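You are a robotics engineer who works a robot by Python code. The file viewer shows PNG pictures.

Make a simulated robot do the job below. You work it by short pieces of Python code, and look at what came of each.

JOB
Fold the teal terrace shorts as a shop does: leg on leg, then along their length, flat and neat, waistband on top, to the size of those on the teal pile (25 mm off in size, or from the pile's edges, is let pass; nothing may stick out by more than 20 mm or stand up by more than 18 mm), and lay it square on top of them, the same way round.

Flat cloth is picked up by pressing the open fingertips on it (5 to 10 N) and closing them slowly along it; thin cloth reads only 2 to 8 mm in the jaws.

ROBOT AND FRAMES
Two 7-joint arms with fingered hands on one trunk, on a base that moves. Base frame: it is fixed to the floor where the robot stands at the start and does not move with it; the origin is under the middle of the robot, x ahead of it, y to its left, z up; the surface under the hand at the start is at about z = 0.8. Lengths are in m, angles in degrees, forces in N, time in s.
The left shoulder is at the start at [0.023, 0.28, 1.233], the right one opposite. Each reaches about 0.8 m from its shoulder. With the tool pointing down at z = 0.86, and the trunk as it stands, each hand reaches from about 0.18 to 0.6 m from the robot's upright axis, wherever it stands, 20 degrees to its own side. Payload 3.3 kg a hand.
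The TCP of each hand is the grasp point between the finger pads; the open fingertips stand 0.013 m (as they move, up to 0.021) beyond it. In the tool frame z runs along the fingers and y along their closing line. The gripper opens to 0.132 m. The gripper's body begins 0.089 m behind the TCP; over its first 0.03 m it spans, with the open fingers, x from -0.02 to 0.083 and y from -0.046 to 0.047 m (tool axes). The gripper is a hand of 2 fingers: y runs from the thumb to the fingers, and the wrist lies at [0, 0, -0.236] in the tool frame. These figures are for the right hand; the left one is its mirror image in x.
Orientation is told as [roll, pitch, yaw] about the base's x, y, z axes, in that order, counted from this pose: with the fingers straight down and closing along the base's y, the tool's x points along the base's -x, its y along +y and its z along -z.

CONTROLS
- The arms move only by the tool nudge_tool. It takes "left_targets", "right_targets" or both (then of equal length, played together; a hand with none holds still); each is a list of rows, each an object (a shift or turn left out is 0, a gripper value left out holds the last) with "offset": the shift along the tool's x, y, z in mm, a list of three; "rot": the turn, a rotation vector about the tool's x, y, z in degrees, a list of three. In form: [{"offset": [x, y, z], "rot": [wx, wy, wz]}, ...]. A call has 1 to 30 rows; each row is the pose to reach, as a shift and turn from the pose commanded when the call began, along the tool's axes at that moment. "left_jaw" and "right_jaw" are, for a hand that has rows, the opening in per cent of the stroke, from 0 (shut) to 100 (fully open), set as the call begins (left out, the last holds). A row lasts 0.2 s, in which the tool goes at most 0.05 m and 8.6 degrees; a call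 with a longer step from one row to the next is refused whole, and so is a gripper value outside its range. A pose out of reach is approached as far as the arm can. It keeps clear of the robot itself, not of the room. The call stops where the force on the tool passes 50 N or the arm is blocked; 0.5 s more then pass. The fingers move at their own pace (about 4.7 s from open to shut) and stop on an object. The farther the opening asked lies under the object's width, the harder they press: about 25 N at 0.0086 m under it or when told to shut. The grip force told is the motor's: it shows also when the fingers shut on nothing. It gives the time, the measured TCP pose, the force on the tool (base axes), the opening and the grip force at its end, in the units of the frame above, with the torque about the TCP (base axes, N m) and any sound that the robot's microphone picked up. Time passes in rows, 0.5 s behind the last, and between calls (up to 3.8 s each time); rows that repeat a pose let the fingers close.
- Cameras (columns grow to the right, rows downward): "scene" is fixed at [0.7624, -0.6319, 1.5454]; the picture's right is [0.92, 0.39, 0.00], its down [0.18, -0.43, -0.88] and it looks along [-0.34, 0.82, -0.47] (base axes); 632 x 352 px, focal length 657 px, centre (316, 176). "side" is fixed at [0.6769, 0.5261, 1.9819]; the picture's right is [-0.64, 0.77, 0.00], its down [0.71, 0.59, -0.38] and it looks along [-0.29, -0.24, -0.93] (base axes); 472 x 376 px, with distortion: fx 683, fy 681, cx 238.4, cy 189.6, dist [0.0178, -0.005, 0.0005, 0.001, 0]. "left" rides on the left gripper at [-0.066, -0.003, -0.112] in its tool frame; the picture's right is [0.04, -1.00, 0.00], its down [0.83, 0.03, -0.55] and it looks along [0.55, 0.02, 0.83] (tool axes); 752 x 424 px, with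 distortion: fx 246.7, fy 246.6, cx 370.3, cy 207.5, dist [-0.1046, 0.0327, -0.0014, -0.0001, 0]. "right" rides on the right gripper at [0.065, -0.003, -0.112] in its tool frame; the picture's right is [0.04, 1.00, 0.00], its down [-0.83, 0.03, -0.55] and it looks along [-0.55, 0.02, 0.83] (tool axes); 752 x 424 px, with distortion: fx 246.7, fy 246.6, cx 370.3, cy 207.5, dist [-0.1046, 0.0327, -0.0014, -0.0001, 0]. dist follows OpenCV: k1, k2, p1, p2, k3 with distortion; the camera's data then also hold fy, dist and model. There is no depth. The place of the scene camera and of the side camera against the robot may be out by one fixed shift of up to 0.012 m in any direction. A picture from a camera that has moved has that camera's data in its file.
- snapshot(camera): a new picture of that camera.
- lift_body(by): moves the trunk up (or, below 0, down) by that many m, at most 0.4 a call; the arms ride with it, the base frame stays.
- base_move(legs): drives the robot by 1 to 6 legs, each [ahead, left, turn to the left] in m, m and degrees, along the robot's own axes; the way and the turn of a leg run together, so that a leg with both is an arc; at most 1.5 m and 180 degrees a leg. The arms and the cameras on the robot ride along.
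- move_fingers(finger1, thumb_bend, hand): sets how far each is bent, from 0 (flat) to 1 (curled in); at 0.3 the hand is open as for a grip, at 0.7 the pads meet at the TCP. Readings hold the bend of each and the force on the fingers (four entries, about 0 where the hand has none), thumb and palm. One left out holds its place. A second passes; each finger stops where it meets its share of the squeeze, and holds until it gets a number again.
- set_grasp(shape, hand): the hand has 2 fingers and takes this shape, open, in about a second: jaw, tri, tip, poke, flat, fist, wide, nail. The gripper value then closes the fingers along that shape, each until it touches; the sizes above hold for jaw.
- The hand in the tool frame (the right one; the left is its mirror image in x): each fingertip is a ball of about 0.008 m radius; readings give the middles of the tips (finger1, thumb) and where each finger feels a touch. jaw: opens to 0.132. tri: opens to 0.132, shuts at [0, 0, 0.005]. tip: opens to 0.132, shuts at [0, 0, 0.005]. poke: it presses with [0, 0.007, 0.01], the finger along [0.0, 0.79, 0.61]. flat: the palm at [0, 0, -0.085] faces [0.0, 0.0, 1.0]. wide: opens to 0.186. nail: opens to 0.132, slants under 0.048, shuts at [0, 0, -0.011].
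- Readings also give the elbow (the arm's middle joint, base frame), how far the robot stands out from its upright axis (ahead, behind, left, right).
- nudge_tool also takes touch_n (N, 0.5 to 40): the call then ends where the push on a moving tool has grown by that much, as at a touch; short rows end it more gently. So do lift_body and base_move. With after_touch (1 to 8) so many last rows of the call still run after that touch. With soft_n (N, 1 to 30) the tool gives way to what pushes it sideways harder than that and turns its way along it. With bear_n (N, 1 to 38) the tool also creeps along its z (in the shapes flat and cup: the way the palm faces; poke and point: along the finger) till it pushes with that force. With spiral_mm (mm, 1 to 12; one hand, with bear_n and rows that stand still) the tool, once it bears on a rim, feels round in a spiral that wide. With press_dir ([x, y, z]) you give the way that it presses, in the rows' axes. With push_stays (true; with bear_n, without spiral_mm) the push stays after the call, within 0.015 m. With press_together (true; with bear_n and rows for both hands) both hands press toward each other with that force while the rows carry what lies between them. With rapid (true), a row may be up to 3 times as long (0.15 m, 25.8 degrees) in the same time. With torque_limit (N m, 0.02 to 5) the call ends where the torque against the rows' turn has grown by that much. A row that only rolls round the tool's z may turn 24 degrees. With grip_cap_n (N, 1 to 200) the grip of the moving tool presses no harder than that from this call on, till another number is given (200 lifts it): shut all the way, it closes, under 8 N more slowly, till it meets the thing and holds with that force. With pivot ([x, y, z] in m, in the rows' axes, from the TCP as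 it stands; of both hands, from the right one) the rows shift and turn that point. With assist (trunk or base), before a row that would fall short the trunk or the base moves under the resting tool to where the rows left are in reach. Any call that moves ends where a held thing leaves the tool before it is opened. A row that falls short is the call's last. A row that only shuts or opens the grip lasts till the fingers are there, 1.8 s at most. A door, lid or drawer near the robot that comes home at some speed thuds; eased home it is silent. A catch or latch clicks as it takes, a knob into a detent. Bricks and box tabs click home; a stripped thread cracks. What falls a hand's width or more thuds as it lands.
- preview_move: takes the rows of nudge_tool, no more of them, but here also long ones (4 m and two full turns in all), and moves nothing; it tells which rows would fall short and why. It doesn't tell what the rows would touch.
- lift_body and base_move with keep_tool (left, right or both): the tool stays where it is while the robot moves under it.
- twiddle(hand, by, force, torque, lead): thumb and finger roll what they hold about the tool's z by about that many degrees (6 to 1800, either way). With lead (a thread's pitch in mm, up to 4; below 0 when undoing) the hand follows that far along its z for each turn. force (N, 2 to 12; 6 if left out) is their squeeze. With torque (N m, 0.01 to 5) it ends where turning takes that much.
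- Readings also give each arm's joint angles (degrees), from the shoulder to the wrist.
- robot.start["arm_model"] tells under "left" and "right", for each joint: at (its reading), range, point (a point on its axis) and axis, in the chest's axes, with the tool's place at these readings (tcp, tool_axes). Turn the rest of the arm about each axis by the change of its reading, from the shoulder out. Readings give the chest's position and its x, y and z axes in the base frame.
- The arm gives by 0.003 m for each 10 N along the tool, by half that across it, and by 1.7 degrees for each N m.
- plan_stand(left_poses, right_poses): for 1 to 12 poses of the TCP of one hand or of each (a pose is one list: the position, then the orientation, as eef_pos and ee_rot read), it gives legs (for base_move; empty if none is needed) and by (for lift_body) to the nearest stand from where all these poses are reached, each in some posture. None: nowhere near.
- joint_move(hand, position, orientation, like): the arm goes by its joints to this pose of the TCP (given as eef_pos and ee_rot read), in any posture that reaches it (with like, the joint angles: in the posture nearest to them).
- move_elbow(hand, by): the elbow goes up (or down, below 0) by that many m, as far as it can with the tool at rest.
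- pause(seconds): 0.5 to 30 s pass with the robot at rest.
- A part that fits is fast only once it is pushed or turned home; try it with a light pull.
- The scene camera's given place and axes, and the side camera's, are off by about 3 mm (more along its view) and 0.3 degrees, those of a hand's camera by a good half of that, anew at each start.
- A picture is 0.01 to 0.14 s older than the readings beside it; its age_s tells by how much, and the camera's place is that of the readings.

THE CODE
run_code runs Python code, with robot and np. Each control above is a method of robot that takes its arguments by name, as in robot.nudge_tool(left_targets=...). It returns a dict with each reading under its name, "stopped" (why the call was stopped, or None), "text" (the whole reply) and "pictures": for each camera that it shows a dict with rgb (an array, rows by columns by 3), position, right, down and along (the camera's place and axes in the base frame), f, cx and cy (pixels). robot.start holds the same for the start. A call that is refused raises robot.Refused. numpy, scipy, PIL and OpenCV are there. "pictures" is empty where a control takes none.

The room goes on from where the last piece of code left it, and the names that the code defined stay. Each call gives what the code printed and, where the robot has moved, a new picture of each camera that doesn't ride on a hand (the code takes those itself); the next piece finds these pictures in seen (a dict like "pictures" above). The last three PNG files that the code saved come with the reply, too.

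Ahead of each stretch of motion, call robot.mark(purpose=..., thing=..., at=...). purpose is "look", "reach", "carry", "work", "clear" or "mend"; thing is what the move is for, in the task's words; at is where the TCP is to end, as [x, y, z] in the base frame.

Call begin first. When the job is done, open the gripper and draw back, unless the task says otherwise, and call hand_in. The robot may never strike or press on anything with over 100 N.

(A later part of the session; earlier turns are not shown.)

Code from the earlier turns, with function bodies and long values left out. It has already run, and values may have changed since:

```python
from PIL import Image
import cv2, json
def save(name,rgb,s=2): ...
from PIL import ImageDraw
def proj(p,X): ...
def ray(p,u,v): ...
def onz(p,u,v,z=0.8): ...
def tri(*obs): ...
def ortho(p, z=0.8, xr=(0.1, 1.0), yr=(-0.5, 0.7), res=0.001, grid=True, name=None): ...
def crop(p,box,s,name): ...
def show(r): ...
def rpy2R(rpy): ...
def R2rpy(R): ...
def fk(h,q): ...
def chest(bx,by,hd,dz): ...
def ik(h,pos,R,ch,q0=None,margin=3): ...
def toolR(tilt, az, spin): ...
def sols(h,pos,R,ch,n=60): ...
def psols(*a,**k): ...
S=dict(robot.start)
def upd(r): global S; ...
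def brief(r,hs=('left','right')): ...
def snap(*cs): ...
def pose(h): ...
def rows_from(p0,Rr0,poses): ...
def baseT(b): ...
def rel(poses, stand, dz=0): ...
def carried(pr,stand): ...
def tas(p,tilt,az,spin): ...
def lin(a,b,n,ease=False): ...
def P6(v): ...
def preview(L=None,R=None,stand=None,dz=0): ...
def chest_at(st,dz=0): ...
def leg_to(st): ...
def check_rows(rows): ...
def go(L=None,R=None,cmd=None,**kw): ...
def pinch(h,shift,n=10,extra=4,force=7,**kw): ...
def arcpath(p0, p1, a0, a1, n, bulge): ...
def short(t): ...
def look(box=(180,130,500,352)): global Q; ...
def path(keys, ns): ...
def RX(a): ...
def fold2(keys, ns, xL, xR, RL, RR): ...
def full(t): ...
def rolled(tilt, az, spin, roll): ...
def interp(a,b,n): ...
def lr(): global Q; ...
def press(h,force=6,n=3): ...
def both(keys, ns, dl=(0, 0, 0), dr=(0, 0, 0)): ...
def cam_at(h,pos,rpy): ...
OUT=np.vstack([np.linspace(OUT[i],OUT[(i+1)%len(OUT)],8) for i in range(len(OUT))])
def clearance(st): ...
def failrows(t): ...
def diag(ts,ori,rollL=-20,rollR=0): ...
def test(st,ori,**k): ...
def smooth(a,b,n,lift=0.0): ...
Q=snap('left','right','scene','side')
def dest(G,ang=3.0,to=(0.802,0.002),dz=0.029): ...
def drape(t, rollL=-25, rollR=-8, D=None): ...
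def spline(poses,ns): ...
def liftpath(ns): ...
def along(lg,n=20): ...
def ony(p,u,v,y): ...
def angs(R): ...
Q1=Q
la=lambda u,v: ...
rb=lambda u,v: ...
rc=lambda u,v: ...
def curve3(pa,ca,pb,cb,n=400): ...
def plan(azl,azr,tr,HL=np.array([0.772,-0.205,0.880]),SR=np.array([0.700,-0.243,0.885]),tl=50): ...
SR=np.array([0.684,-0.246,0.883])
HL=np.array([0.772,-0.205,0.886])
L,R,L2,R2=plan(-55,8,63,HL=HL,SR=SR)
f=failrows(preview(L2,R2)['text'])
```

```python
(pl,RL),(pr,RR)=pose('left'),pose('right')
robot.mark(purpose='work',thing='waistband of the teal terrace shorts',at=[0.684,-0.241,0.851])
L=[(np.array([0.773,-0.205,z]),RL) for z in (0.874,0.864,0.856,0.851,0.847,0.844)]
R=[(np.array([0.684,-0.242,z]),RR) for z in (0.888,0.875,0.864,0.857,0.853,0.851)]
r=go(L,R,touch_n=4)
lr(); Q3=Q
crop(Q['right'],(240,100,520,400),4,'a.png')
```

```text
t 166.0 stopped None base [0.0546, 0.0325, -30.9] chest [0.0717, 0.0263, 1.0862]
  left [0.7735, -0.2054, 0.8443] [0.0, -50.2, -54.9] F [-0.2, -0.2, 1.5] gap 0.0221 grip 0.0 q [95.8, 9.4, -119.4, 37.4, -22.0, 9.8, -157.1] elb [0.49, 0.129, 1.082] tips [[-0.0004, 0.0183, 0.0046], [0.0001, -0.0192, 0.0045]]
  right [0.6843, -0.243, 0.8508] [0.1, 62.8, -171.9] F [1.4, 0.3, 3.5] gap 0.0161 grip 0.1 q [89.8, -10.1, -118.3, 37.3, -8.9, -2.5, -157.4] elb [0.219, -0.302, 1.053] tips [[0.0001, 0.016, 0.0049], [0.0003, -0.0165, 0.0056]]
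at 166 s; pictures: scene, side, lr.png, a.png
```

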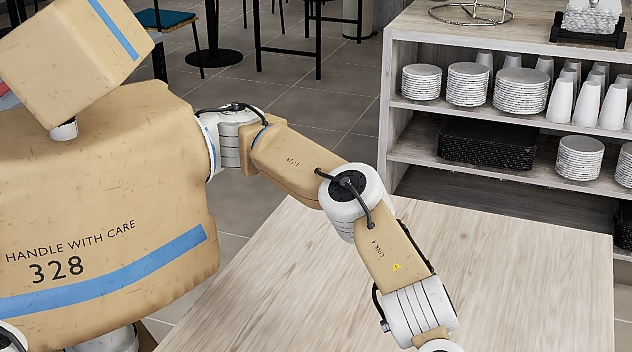

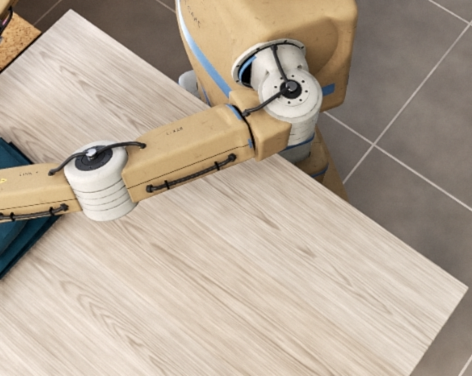

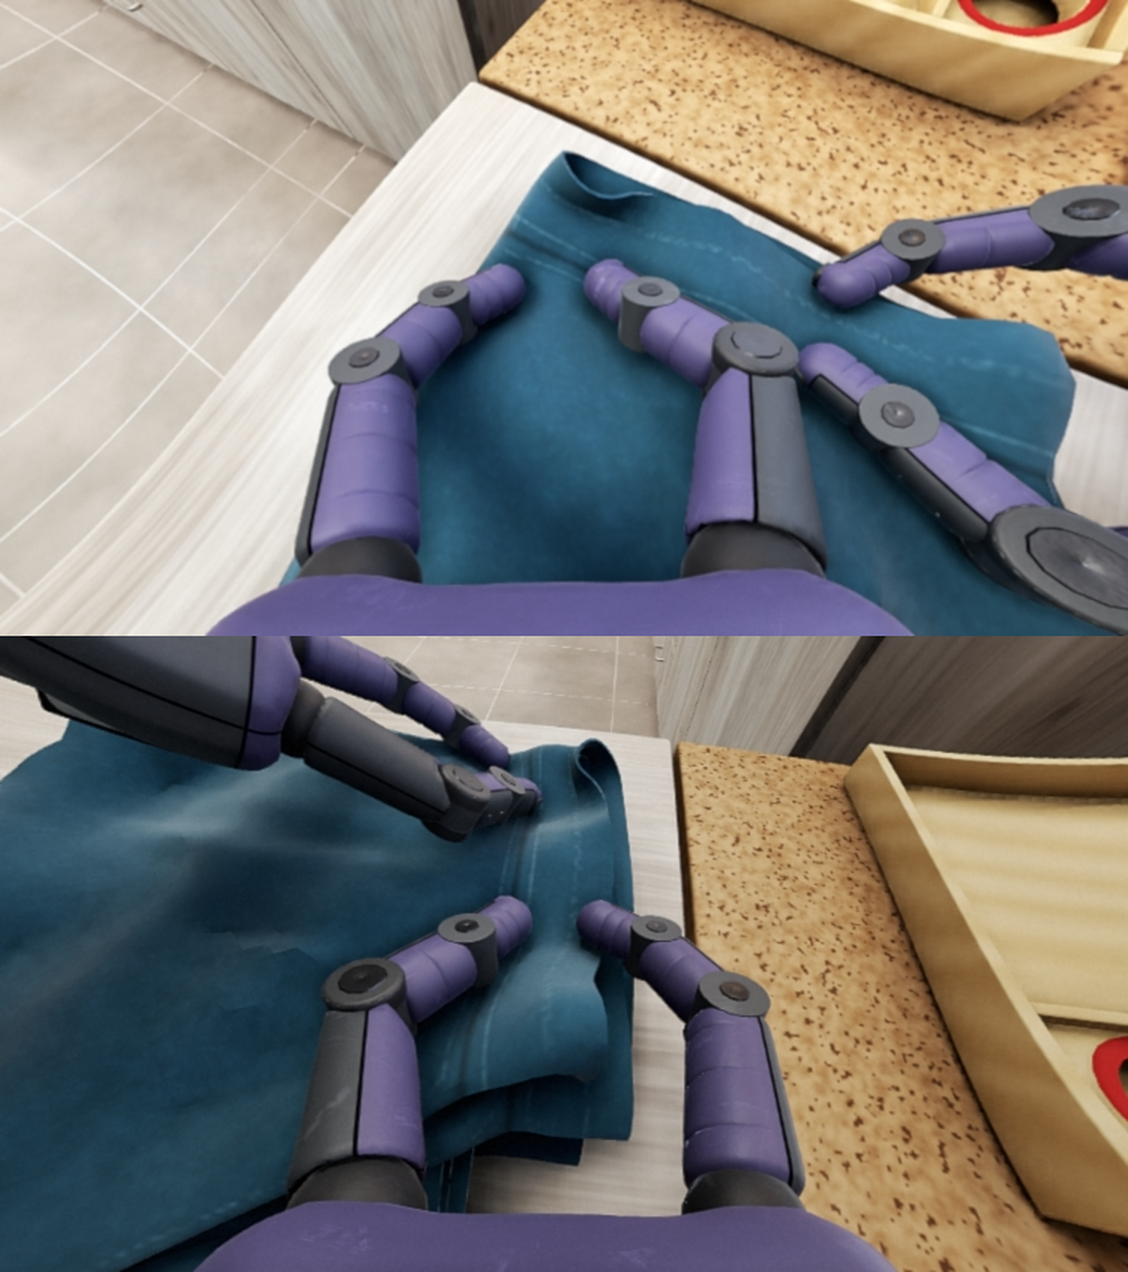

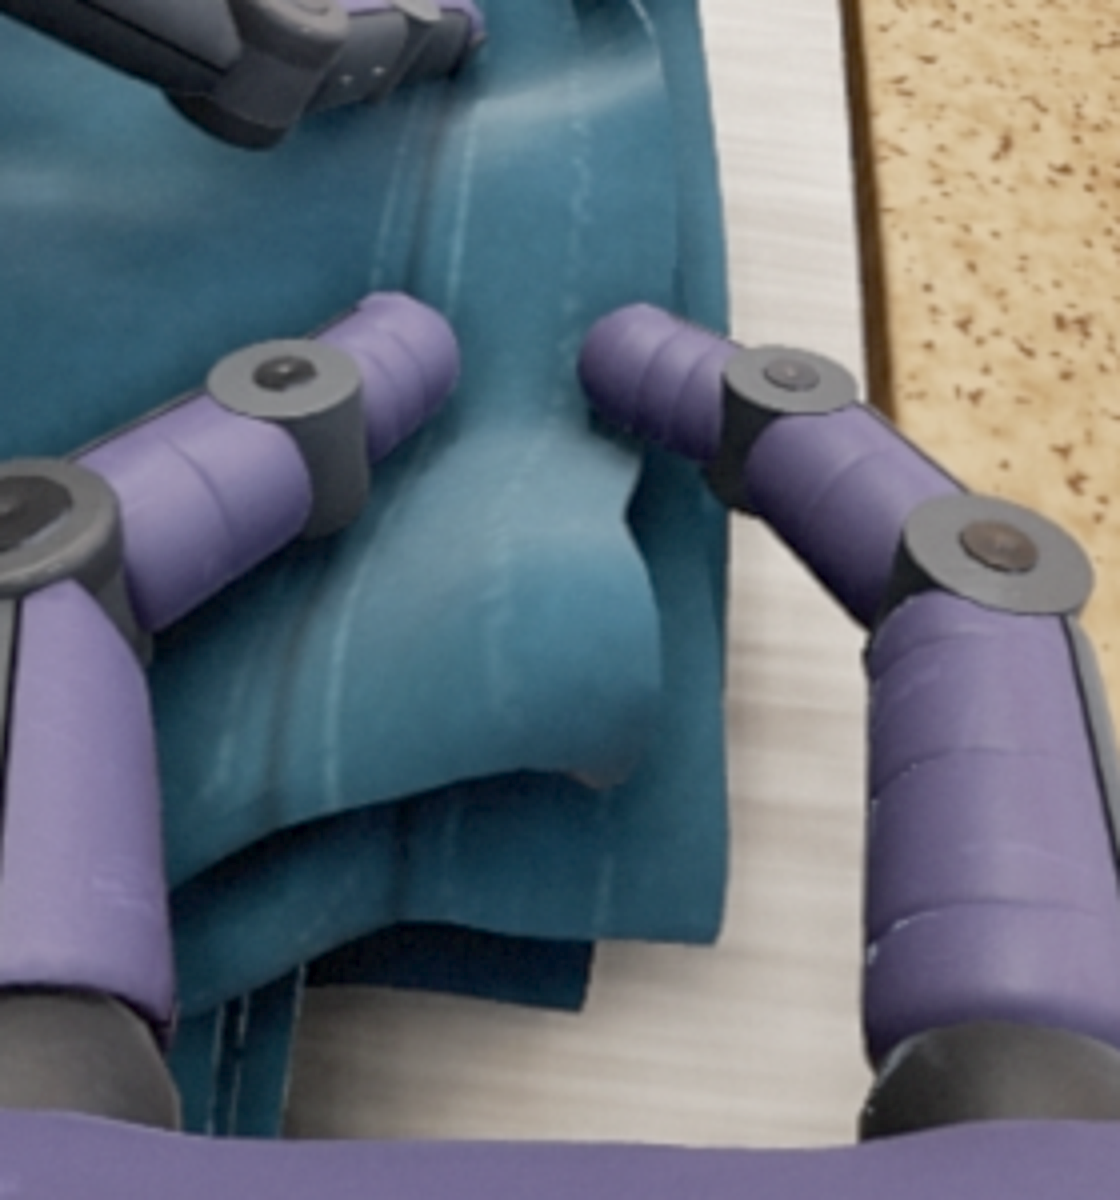

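```python
(pl,RL),(pr,RR)=pose('left'),pose('right')
robot.mark(purpose='work',thing='waistband of the teal terrace shorts',at=[0.635,-0.241,0.849])
xs=np.linspace(0.684,0.636,8)[1:]
R=[(np.array([x,-0.241,z]),RR) for x,z in zip(xs,(0.850,0.849,0.849,0.849,0.849,0.849,0.849))]
L=[(pl-[0,0,0.002],RL)]*len(R)
r=go(L,R)
lr(); Q4=Q
crop(Q['right'],(240,100,520,400),4,'a.png')
```

```text
t 168.6 stopped None base [0.0546, 0.0325, -30.9] chest [0.0715, 0.0261, 1.0862]
  left [0.7728, -0.2056, 0.8425] [0.0, -50.2, -54.9] F [-0.2, -0.1, 1.3] gap 0.0207 grip 0.2 q [95.6, 9.5, -119.4, 37.5, -21.9, 9.6, -157.1] elb [0.49, 0.129, 1.081] tips [[0.0, 0.0188, 0.0052], [-0.0001, -0.0189, 0.0042]]
  right [0.6358, -0.2412, 0.8497] [0.1, 62.8, -171.9] F [1.4, 0.4, 3.8] gap 0.0161 grip 0.0 q [94.7, 2.1, -118.1, 65.4, -8.1, -17.5, -156.2] elb [0.198, -0.36, 1.077] tips [[0.0001, 0.016, 0.0049], [0.0003, -0.0165, 0.0056]]
at 169 s; pictures: scene, side, lr.png, a.png
```

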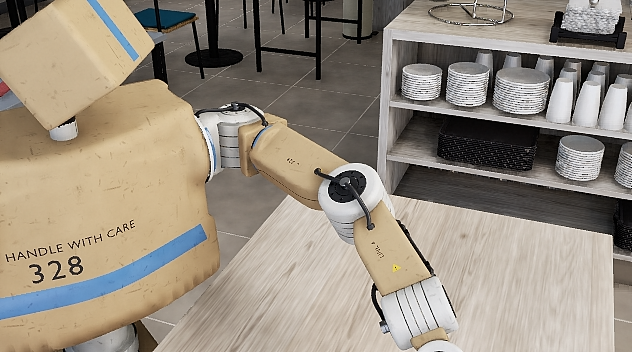

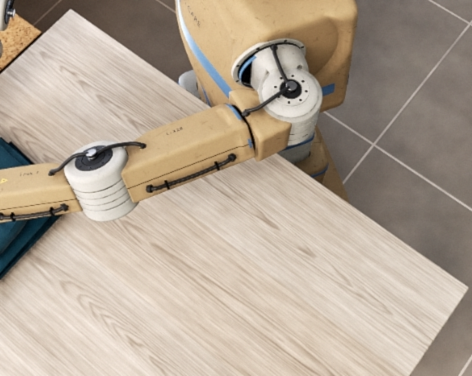

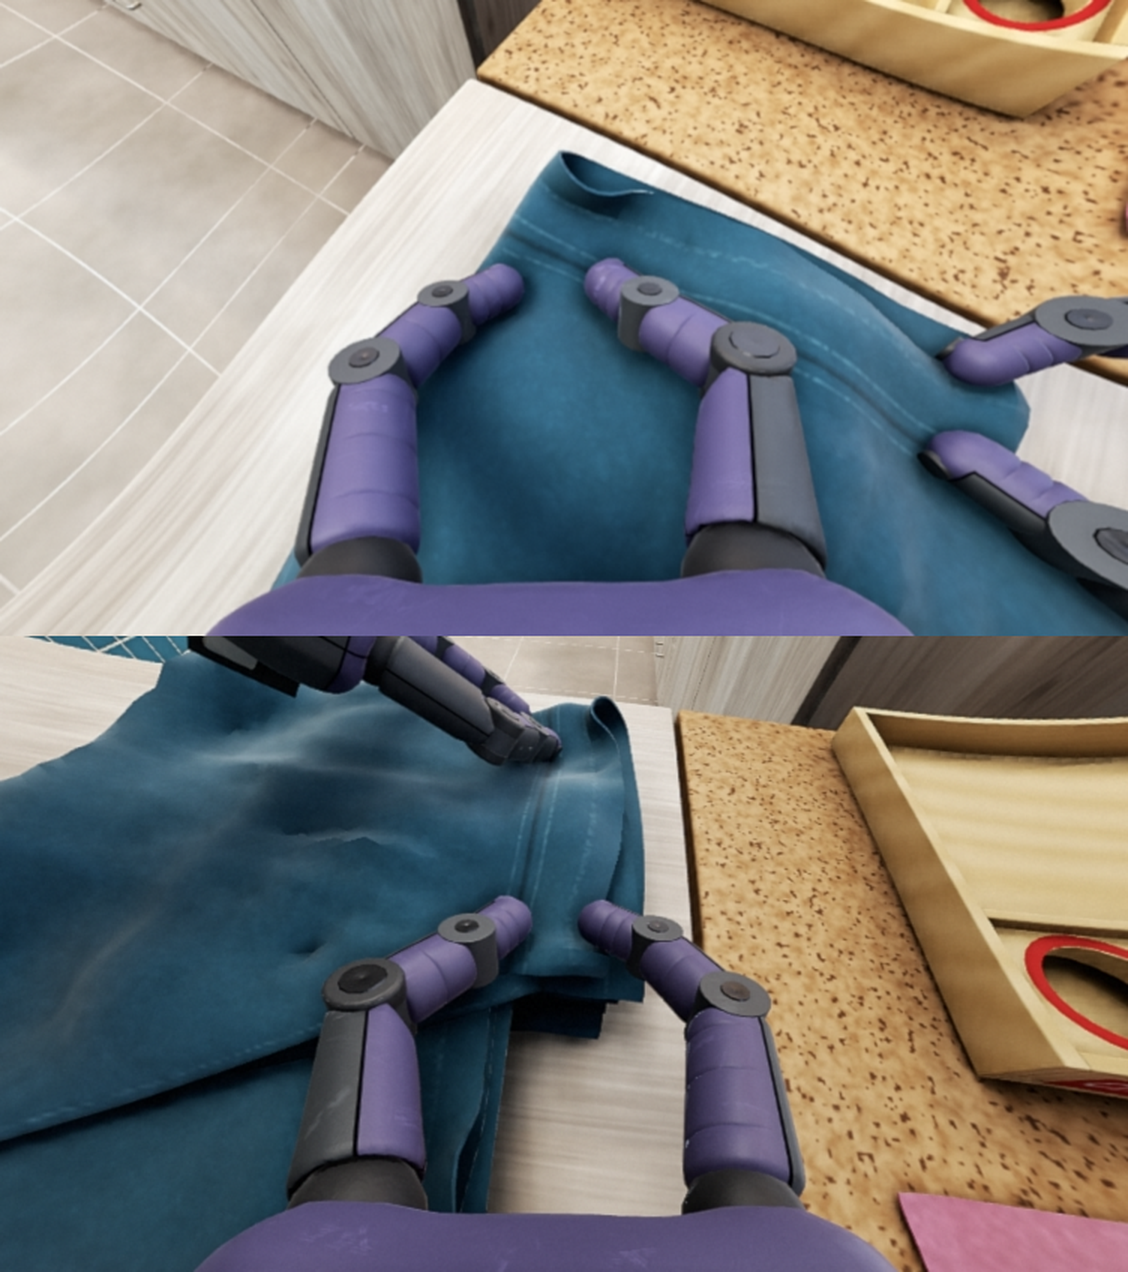

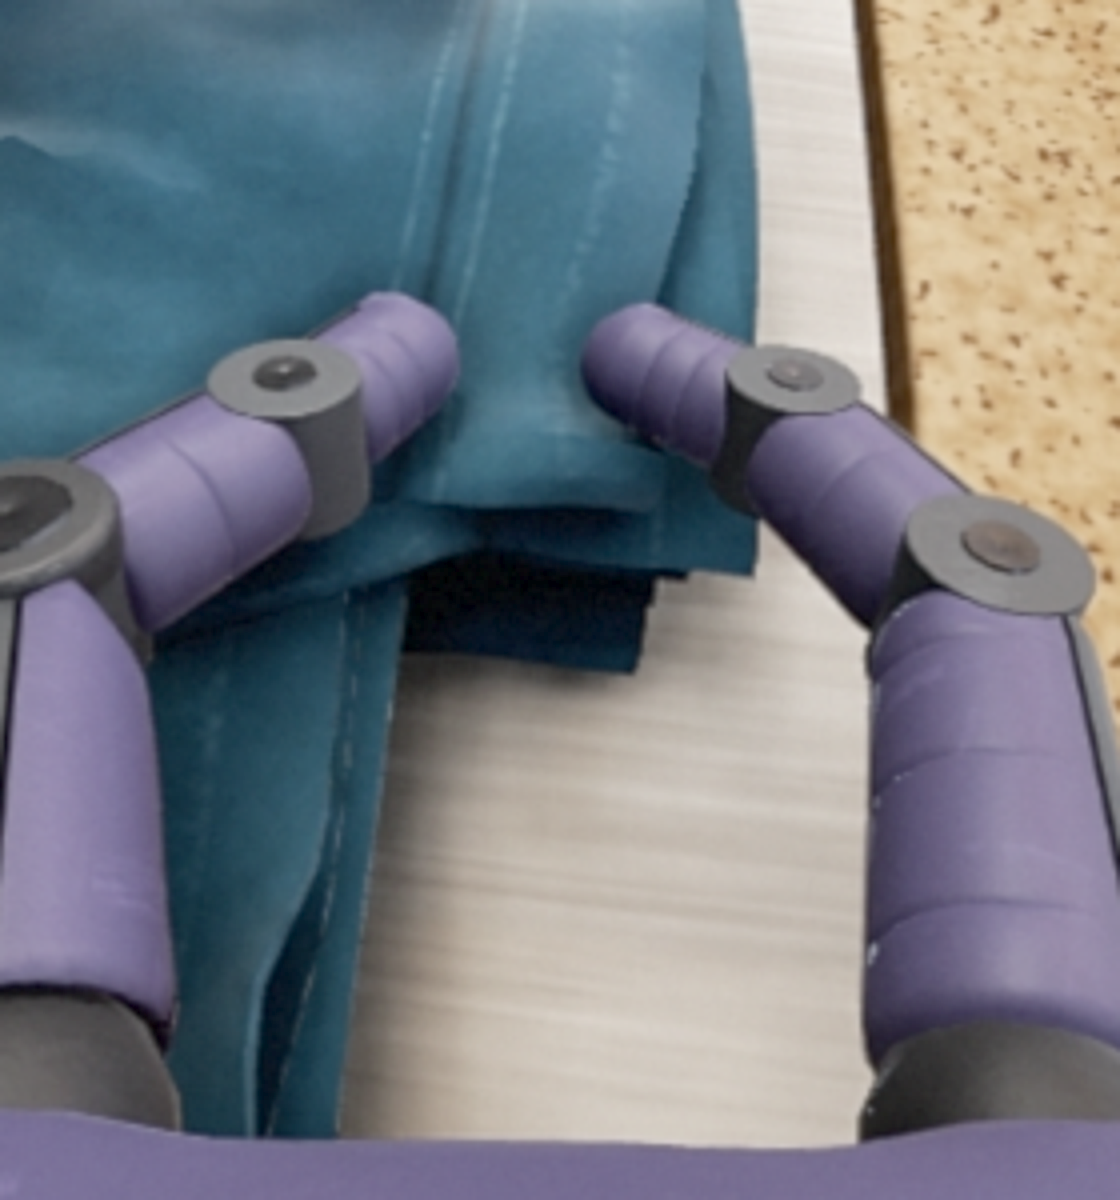

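```python
robot.mark(purpose='work',thing='waistband of the teal terrace shorts',at=[0.585,-0.245,0.885])
R=[(np.array(p),RR) for p in ((0.628,-0.242,0.849),(0.620,-0.243,0.849),(0.612,-0.244,0.849),(0.604,-0.245,0.851),(0.595,-0.247,0.858),(0.588,-0.249,0.871),(0.585,-0.25,0.885))]
r=go(None,R)
lr(); Q5=Q
crop(Q['right'],(240,20,520,320),4,'a.png')
crop(Q['left'],(452,100,752,400),4,'b.png')
```

```text
t 170.5 stopped None base [0.0546, 0.0325, -30.9] chest [0.0713, 0.0259, 1.0862]
  left [0.7727, -0.2057, 0.8423] [0.1, -50.2, -54.9] F [-0.4, 0.0, 1.0] gap 0.0117 grip 1.4 q [95.6, 9.4, -119.4, 37.5, -21.9, 9.6, -157.1] elb [0.49, 0.129, 1.081] tips [[-0.0007, 0.0105, 0.0043], [-0.0001, -0.0129, 0.0038]]
  right [0.5846, -0.2499, 0.8848] [0.3, 62.8, -171.8] F [1.0, 0.0, 2.7] gap 0.0163 grip 0.0 q [102.0, 12.7, -116.9, 86.9, -11.6, -26.0, -153.6] elb [0.167, -0.404, 1.114] tips [[0.0001, 0.016, 0.0049], [0.0003, -0.0165, 0.0056]]
at 171 s; pictures: scene, side, lr.png, a.png, b.png
```

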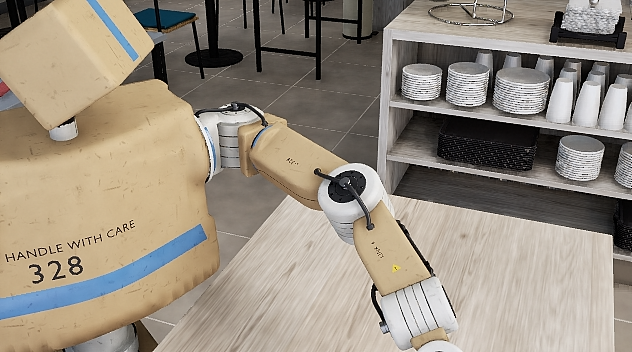

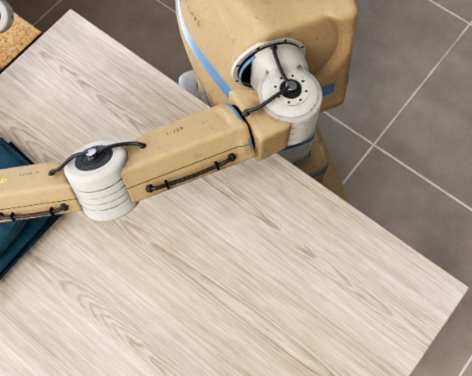

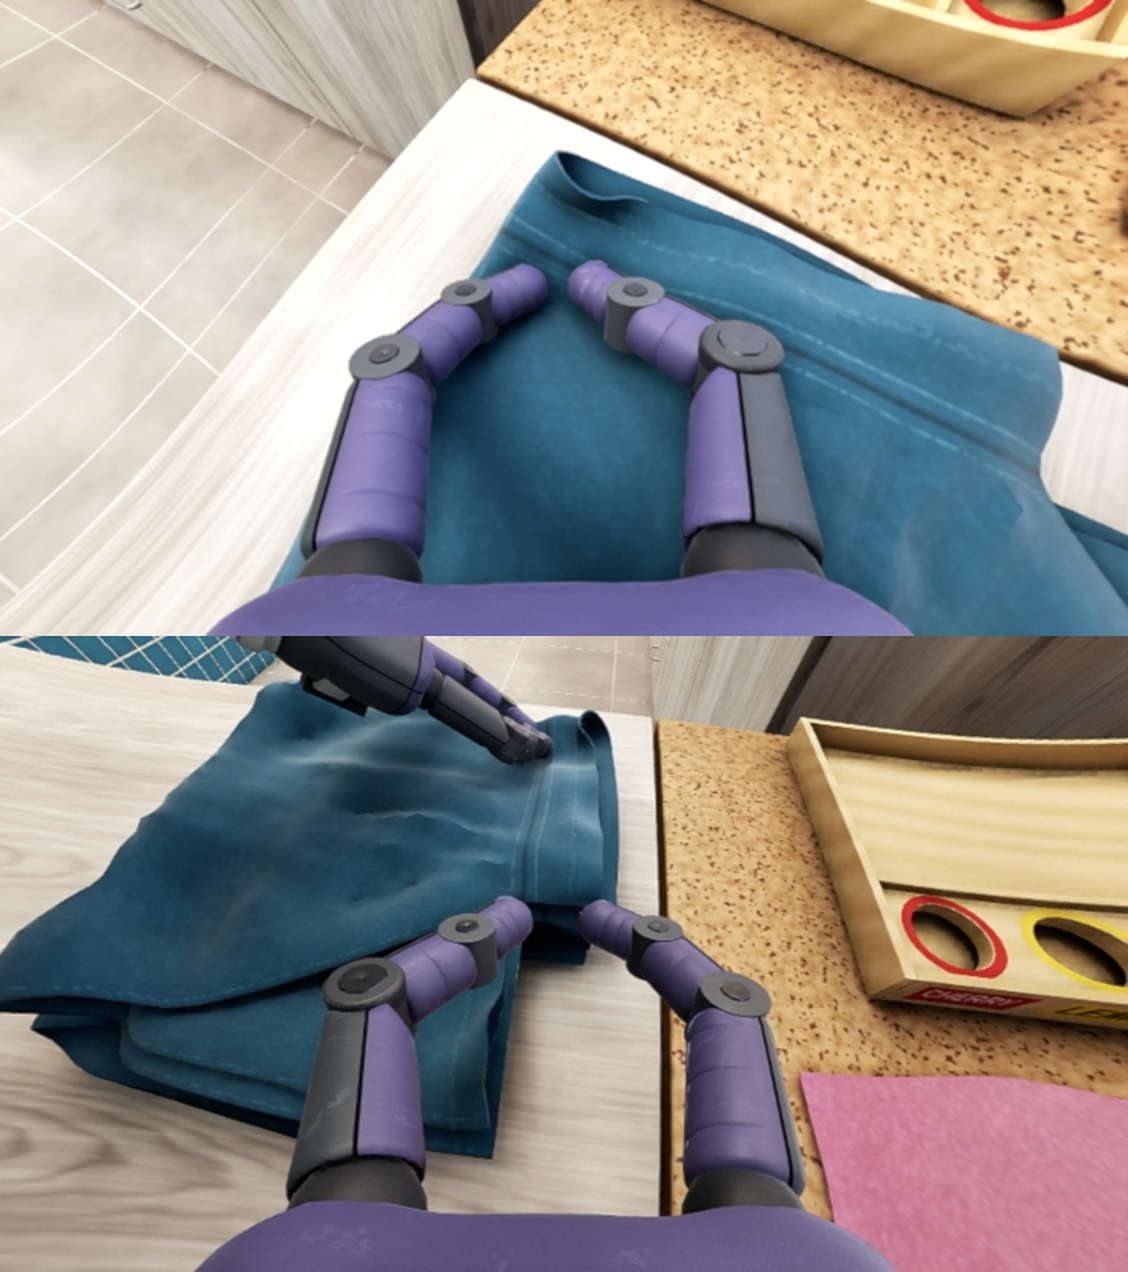

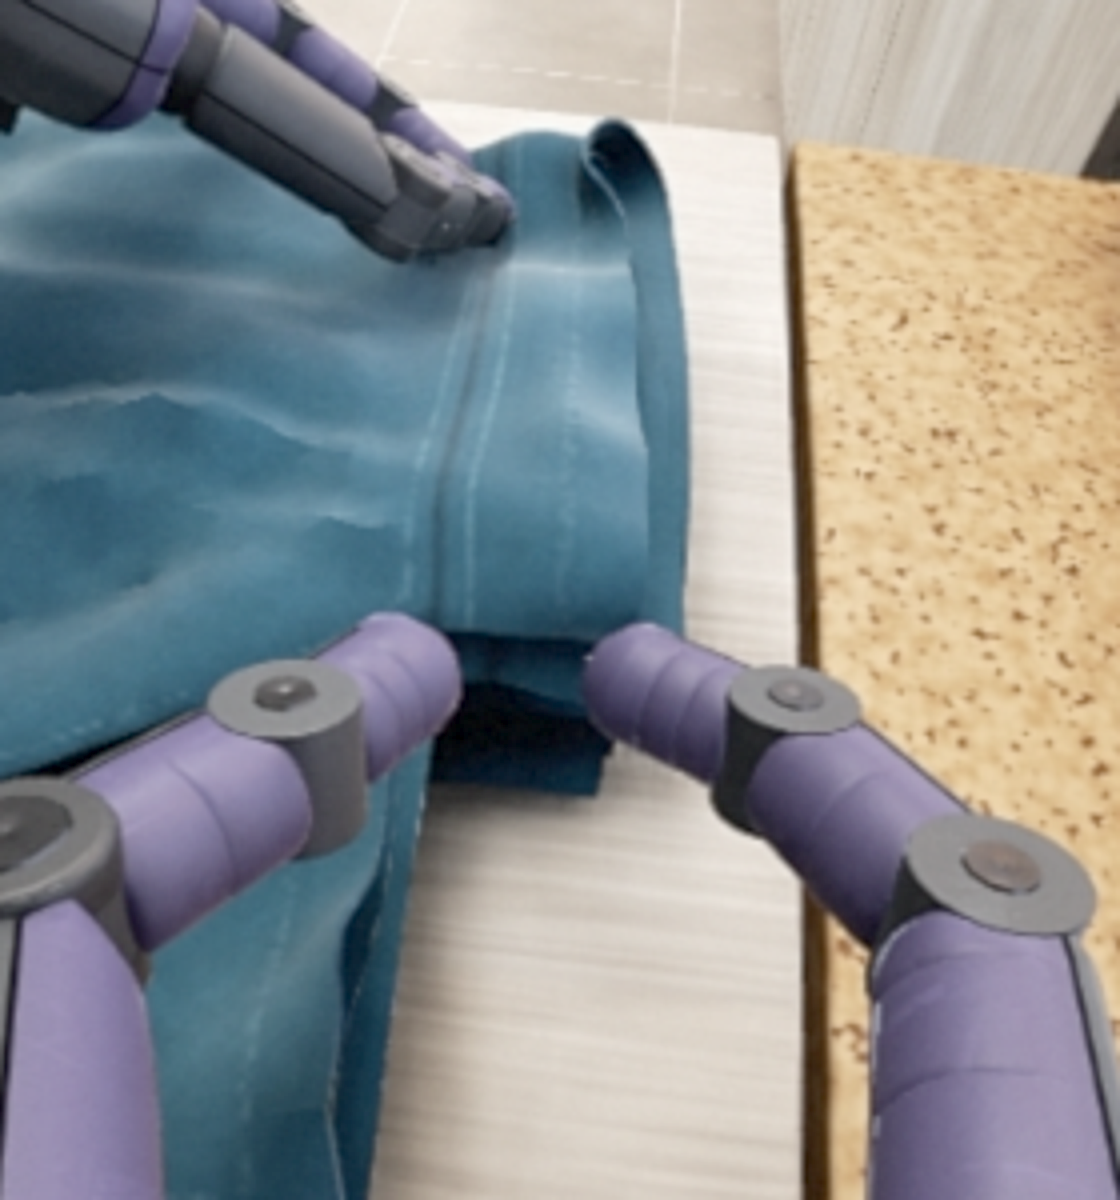

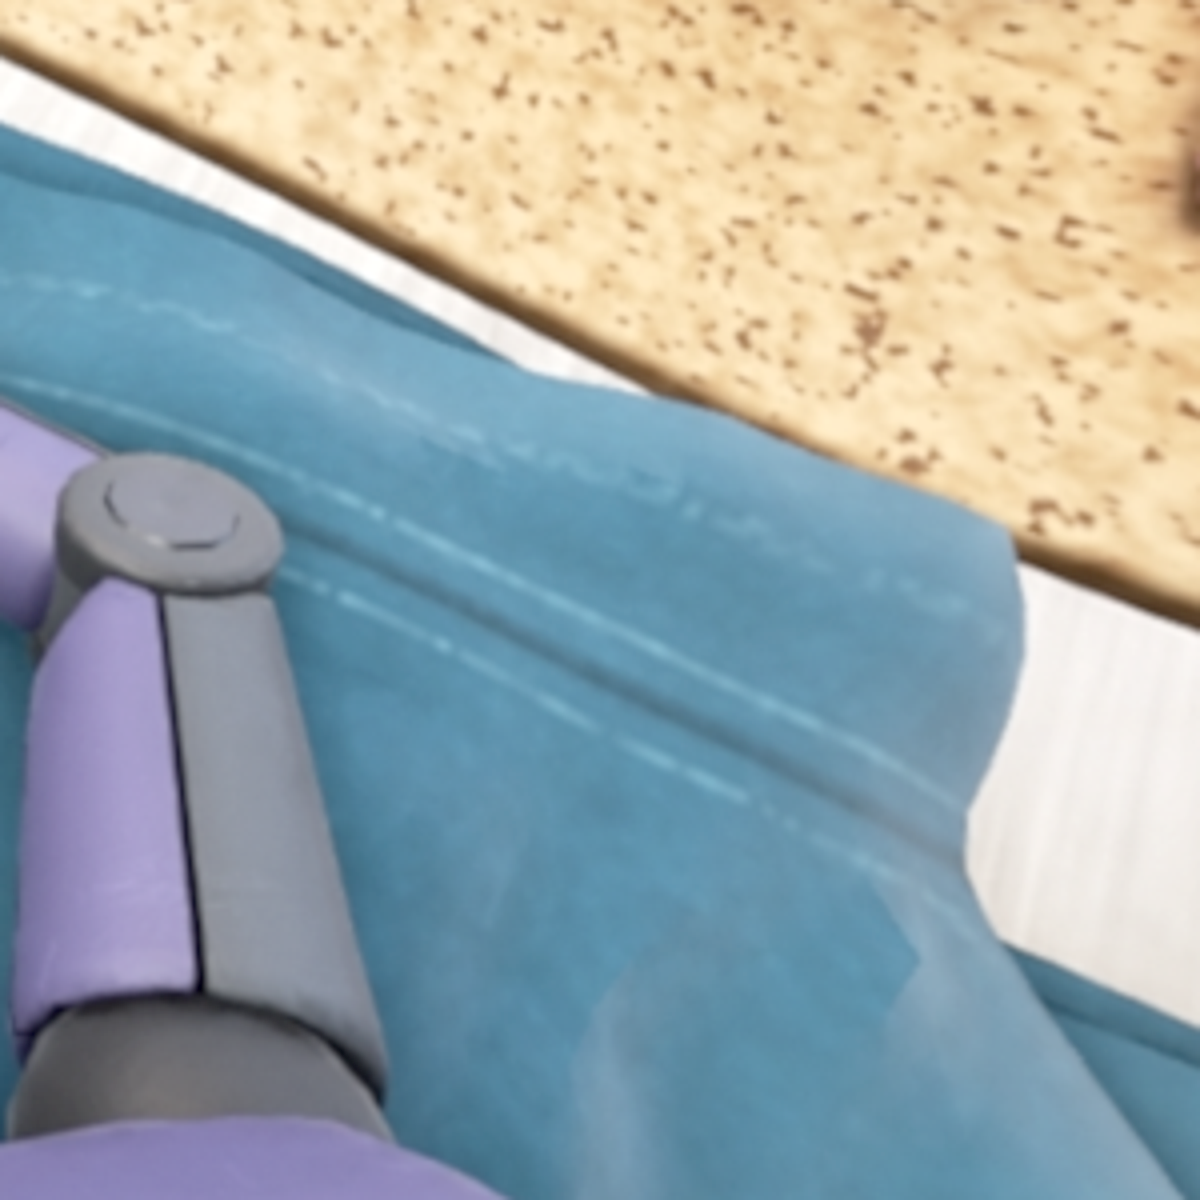

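```python
L_,R_=Q['left'],Q['right']
la=lambda u,v:(452+u/4-0.375,100+v/4-0.375); rb=lambda u,v:(240+u/4-0.375,20+v/4-0.375)
print('seam')
_=curve3(L_,[la(*p) for p in ((300,535),(450,605),(600,682),(750,755),(880,820),(960,862))],R_,[rb(*p) for p in ((492,270),(478,330),(462,390),(447,450),(438,510),(436,570),(437,625))])
print('edge')
_=curve3(L_,[la(*p) for p in ((60,190),(250,250),(420,335),(540,378),(700,408),(850,468),(1005,525),(1025,620))],R_,[rb(*p) for p in ((620,215),(632,270),(636,330),(638,400),(646,460),(648,530),(647,590),(640,625))])
print('side edge')
_=curve3(L_,[la(*p) for p in ((1022,660),(1000,740),(968,810))],R_,[rb(*p) for p in ((640,635),(590,641),(540,637),(490,633),(440,630))])
print(S['left_touch'],S['left_fingertips'],[ (k,S[k]) for k in S if k.startswith('left_') and ('bend' in k or 'finger' in k)])
```

```text
seam
   (array([ 0.7007, -0.2243,  0.8575]), [0.0, 0.0])
   (array([ 0.6841, -0.2252,  0.8599]), [0.0, 0.0])
   (array([ 0.6678, -0.2258,  0.8614]), [0.0, 0.0])
   (array([ 0.6532, -0.2264,  0.8626]), [0.0, 0.0])
   (array([ 0.6407, -0.2273,  0.862 ]), [0.0, 0.0])
   (array([ 0.6324, -0.2284,  0.8602]), [0.0, 0.0])
edge
   (array([ 0.7436, -0.2507,  0.8537]), [0.0, 0.0])
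   (array([ 0.7197, -0.2553,  0.8555]), [0.0, 0.0])
   (array([ 0.6956, -0.2589,  0.8527]), [0.0, 0.0])
   (array([ 0.6818, -0.26  ,  0.8554]), [0.0, 0.0])
   (array([ 0.6694, -0.2603,  0.8634]), [0.0, 0.0])
   (array([ 0.6522, -0.2636,  0.8619]), [0.0, 0.0])
   (array([ 0.6381, -0.2652,  0.8619]), [0.0, 0.0])
   (array([ 0.6245, -0.2648,  0.8528]), [0.0016, 0.0016])
side edge
   (array([ 0.6219, -0.2594,  0.851 ]), [0.0, 0.0])
   (array([ 0.6211, -0.2494,  0.8503]), [0.0, 0.0])
   (array([ 0.6211, -0.2403,  0.8494]), [0.0, 0.0])
[[0.0049, 0.0383, 0.0146], None] [[-0.0007, 0.0105, 0.0043], [-0.0001, -0.0129, 0.0038]] [('left_finger_gap', 0.0117), ('left_bend', [0.7, 0.66]), ('left_finger forces', [0.1, 0.0, 0.0, 0.0, 0.1, 0.1]), ('left_fingertips', [[-0.0007, 0.0105, 0.0043], [-0.0001, -0.0129, 0.0038]])]
at 171 s; pictures: none, as the robot has not moved
```

```python
(pl,RL),(pr,RR)=pose('left'),pose('right')
robot.mark(purpose='clear',thing='teal terrace shorts',at=[0.745,-0.14,0.925])
L=spline([(pl,RL),(pl+[0,0,0.012],RL),(pl+[-0.004,0.008,0.045],RL),(np.array([0.745,-0.14,0.925]),RL)],[2,2,4])
r=go(L,None,left_jaw=60)
lr(); Q6=Q
crop(Q['right'],(130,20,450,200),4,'a.png')
ortho(Q['left'],z=0.855,xr=(0.45,0.9),yr=(-0.36,0.08),res=0.0005,name='b.png')
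```

```text
t 173.3 stopped None base [0.0546, 0.0325, -30.9] chest [0.0715, 0.0263, 1.0862]
  left [0.7457, -0.1397, 0.9256] [0.1, -50.2, -54.9] F [-0.1, -0.3, 0.3] gap 0.0791 grip 0.0 q [111.8, 29.1, -116.7, 72.9, -30.7, -0.7, -153.2] elb [0.51, 0.229, 1.156] tips [[0.0007, 0.0476, 0.0053], [0.0005, -0.0483, 0.0048]]
  right [0.585, -0.2495, 0.8846] [0.3, 62.7, -171.8] F [1.0, 0.1, 2.9] gap 0.0163 grip 0.1 q [102.0, 12.7, -116.9, 86.8, -11.6, -25.9, -153.6] elb [0.167, -0.404, 1.114] tips [[0.0001, 0.016, 0.0049], [0.0003, -0.0165, 0.0056]]
at 173 s; pictures: scene, side, lr.png, a.png, b.png
```

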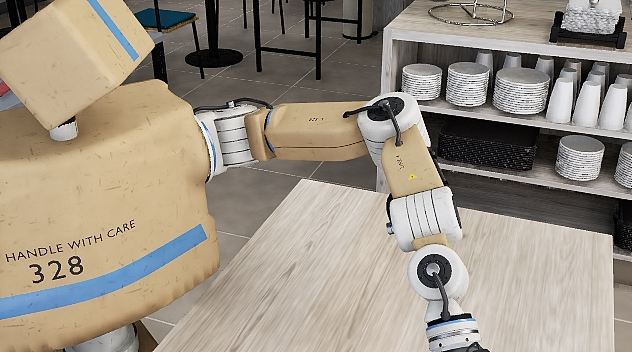

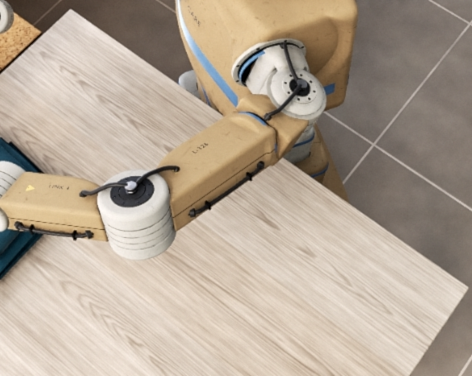

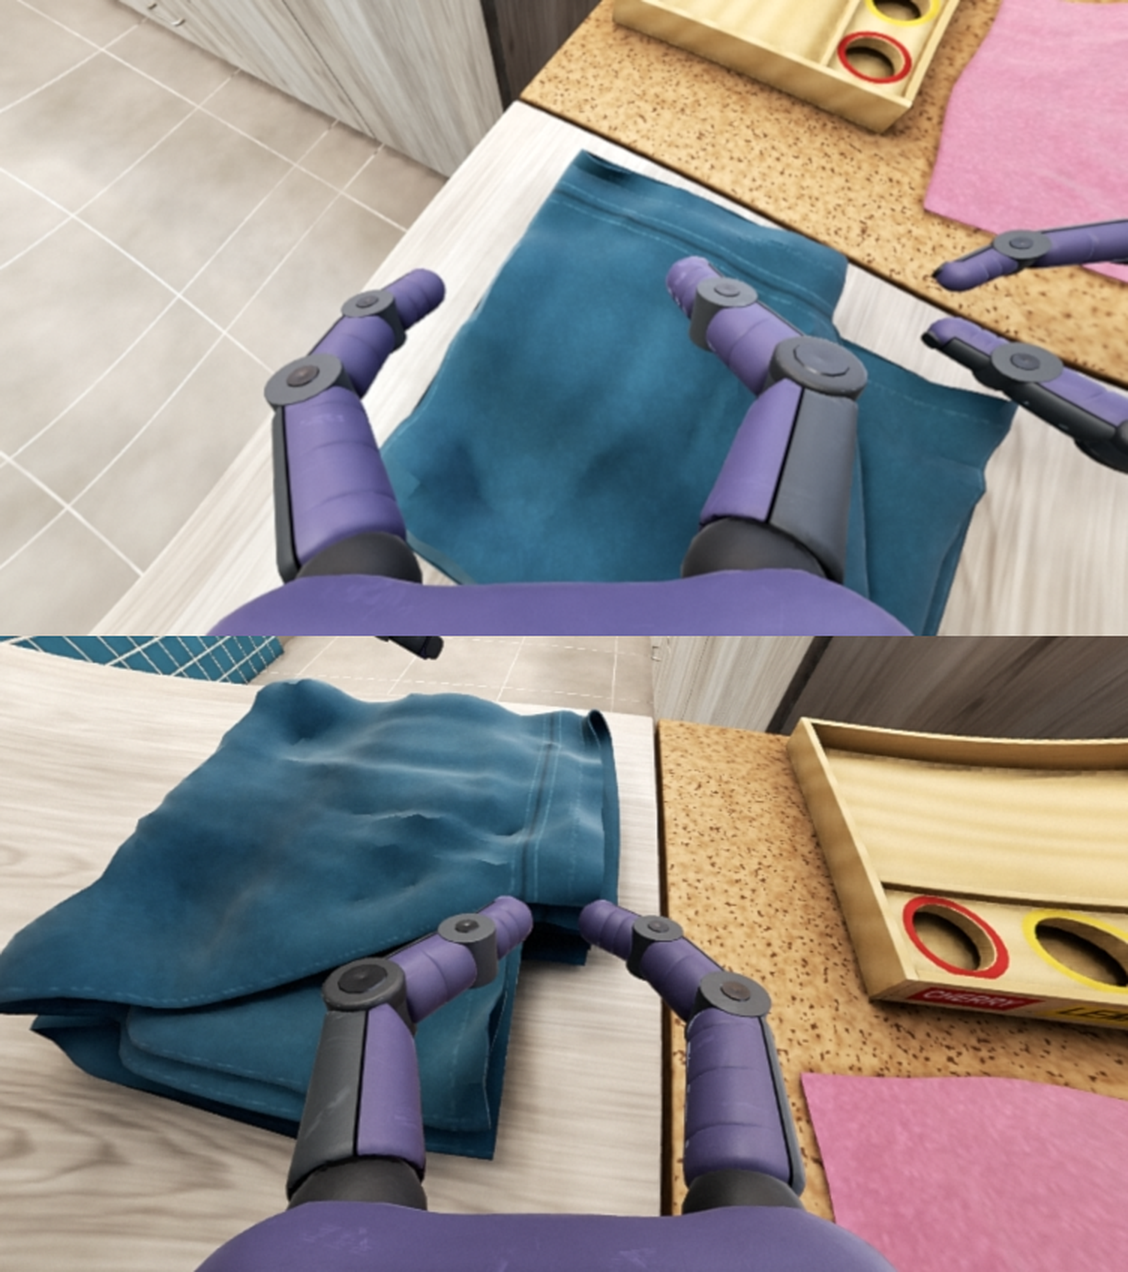

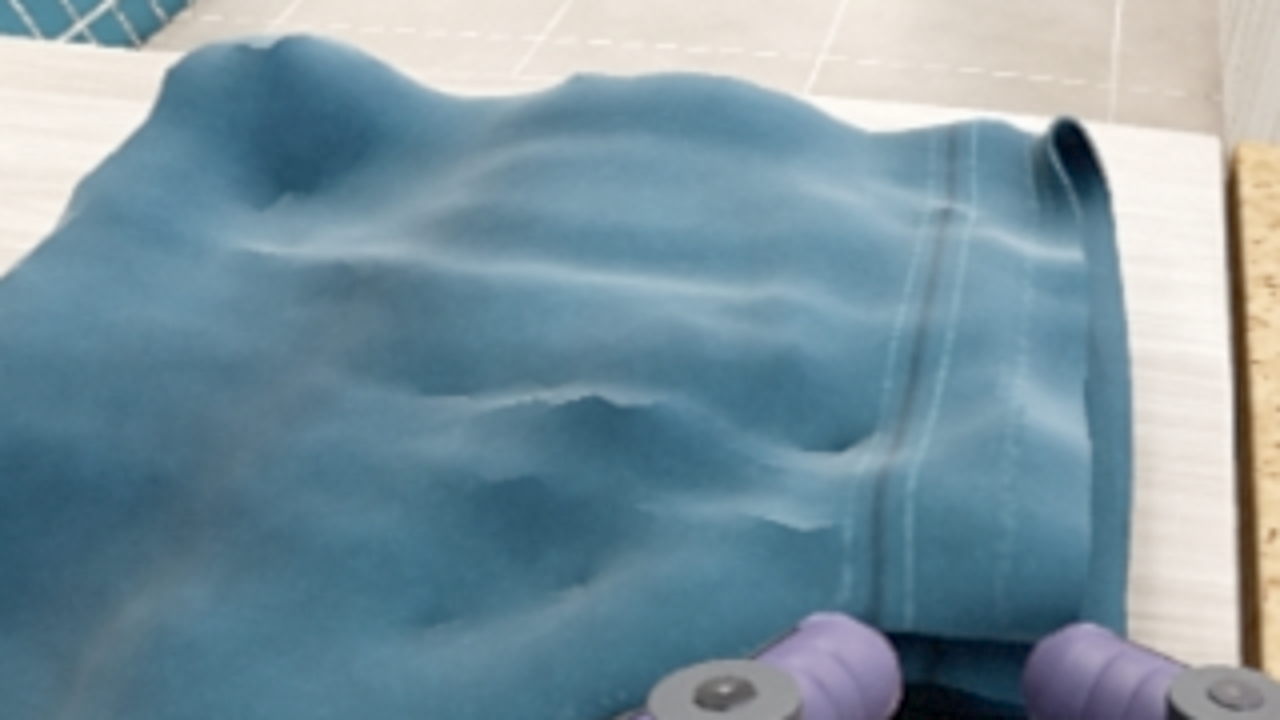

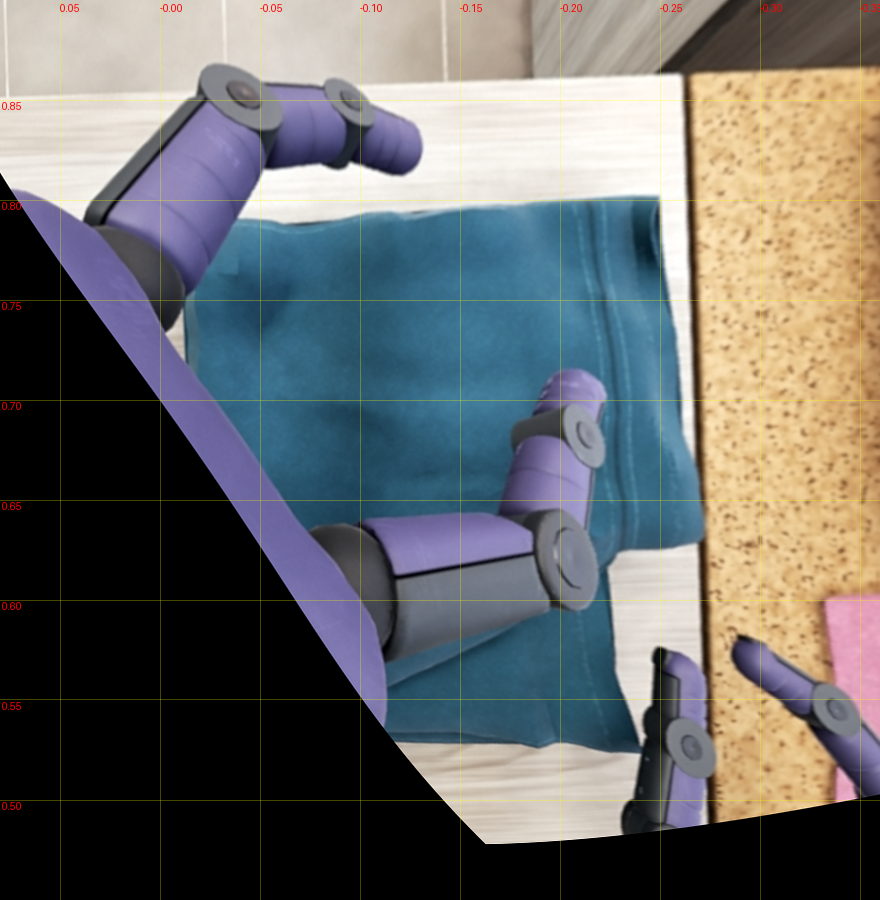

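```python
L_,R_=Q['left'],Q['right']
def onx(p,u,v,x):
    o,d=ray(p,u,v); return np.round(o+d*(x-o[0])/d[0],4)
ra=lambda u,v:(130+u/4-0.375,20+v/4-0.375)
for p in ((175,62),(230,40),(300,33),(380,62),(480,98),(580,73),(690,72),(780,88),(880,132),(980,119),(1065,117)):
    print(p,[onx(R_,*ra(*p),x) for x in (0.77,0.78,0.79)])
print(R_['position'])
def teal(im):
    a=im.astype(int); return (a[...,2]-a[...,0]>18)&(a[...,1]-a[...,0]>12)
def sweep(pa,pb,xr=(0.49,0.83),yr=(-0.29,0.02),res=0.001,zs=np.arange(0.826,0.885,0.001),win=9):
    from scipy.ndimage import gaussian_filter as gf
    C=[]
    for z in zs:
        A=np.asarray(ortho(pa,z,xr,yr,res,grid=False)).astype(float); B=np.asarray(ortho(pb,z,xr,yr,res,grid=False)).astype(float)
        m=(teal(A)&teal(B)).astype(float)
        a=np.log(A[...,1]+A[...,2]+5); b=np.log(B[...,1]+B[...,2]+5)
        hp=lambda v:gf(v*m,0.8)/(gf(m,0.8)+1e-6)-gf(v*m,4)/(gf(m,4)+1e-6)
        a=hp(a)*m; b=hp(b)*m
        C.append(gf(a*b,win)/np.sqrt(gf(a*a,win)*gf(b*b,win)+1e-12)*(gf(m,win)>0.5))
    C=np.array(C); return zs[C.argmax(0)],C.max(0)
Z,Cf=sweep(Q6['left'],Q1['left'])
import matplotlib; matplotlib.use('Agg'); import matplotlib.pyplot as plt
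plt.figure(figsize=(9,9)); plt.imshow(np.where(Cf>0.45,Z,np.nan),extent=(0.02,-0.29,0.49,0.83),cmap='turbo',vmin=0.835,vmax=0.875); plt.colorbar(); plt.savefig('a.png')
```

```text
(175, 62) [array([7.700e-01, 3.000e-04, 8.578e-01]), array([0.78  , 0.0105, 0.8524]), array([0.79  , 0.0207, 0.847 ])]
(230, 40) [array([ 0.77  , -0.0211,  0.865 ]), array([ 0.78  , -0.0118,  0.8599]), array([ 0.79  , -0.0025,  0.8548])]
(300, 33) [array([ 0.77  , -0.0436,  0.8685]), array([ 0.78  , -0.0352,  0.8635]), array([ 0.79  , -0.0267,  0.8586])]
(380, 62) [array([ 0.77  , -0.0637,  0.863 ]), array([ 0.78  , -0.0561,  0.8578]), array([ 0.79  , -0.0485,  0.8526])]
(480, 98) [array([ 0.77  , -0.0896,  0.8557]), array([ 0.78  , -0.083 ,  0.8502]), array([ 0.79  , -0.0764,  0.8448])]
(580, 73) [array([ 0.77  , -0.1208,  0.8646]), array([ 0.78  , -0.1154,  0.8594]), array([ 0.79  , -0.11  ,  0.8543])]
(690, 72) [array([ 0.77  , -0.151 ,  0.8673]), array([ 0.78  , -0.1468,  0.8623]), array([ 0.79  , -0.1426,  0.8573])]
(780, 88) [array([ 0.77  , -0.1743,  0.8655]), array([ 0.78  , -0.171 ,  0.8605]), array([ 0.79  , -0.1678,  0.8554])]
(880, 132) [array([ 0.77  , -0.1998,  0.8571]), array([ 0.78  , -0.1975,  0.8517]), array([ 0.79  , -0.1953,  0.8462])]
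(980, 119) [array([ 0.77  , -0.2255,  0.8634]), array([ 0.78  , -0.2242,  0.8583]), array([ 0.79  , -0.223 ,  0.8531])]
(1065, 117) [array([ 0.77  , -0.2465,  0.8666]), array([ 0.78  , -0.2462,  0.8615]), array([ 0.79  , -0.2458,  0.8565])]
[ 0.5178 -0.2564  0.9936]
Traceback (most recent call last):
  File "code92", line 23, in <module>
    import matplotlib; matplotlib.use('Agg'); import matplotlib.pyplot as plt
    ^^^^^^^^^^^^^^^^^
ModuleNotFoundError: No module named 'matplotlib'
at 173 s; pictures: none, as the robot has not moved
```

```python
def showZ(Z,Cf,thr,name,xr=(0.49,0.83),yr=(-0.29,0.02),lo=0.835,hi=0.87,s=3):
    v=np.clip((Z-lo)/(hi-lo),0,1); im=cv2.applyColorMap((v*255).astype(np.uint8),cv2.COLORMAP_TURBO)[...,::-1].copy(); im[Cf<thr]=128
    I=Image.fromarray(im).resize((im.shape[1]*s,im.shape[0]*s),Image.NEAREST); D=ImageDraw.Draw(I)
    for i in range(10,Z.shape[0],20):
        for j in range(10,Z.shape[1],20):
            if Cf[i,j]>=thr: D.text((j*s-8,i*s-5),'%d'%round((Z[i,j]-0.8)*1000),fill=(0,0,0))
    for x in np.arange(0.5,0.83,0.05): D.text((2,(xr[1]-x)*1000*s-5),'%.2f'%x,fill=(255,255,255))
    for y in np.arange(-0.25,0.02,0.05): D.text(((yr[1]-y)*1000*s-10,2),'%.2f'%y,fill=(255,255,255))
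    I.save(name)
showZ(Z,Cf,0.4,'a.png')
Z2,Cf2=sweep(Q6['left'],Q6['right']); showZ(Z2,Cf2,0.4,'b.png')
```

```text
at 173 s; pictures: a.png, b.png
```

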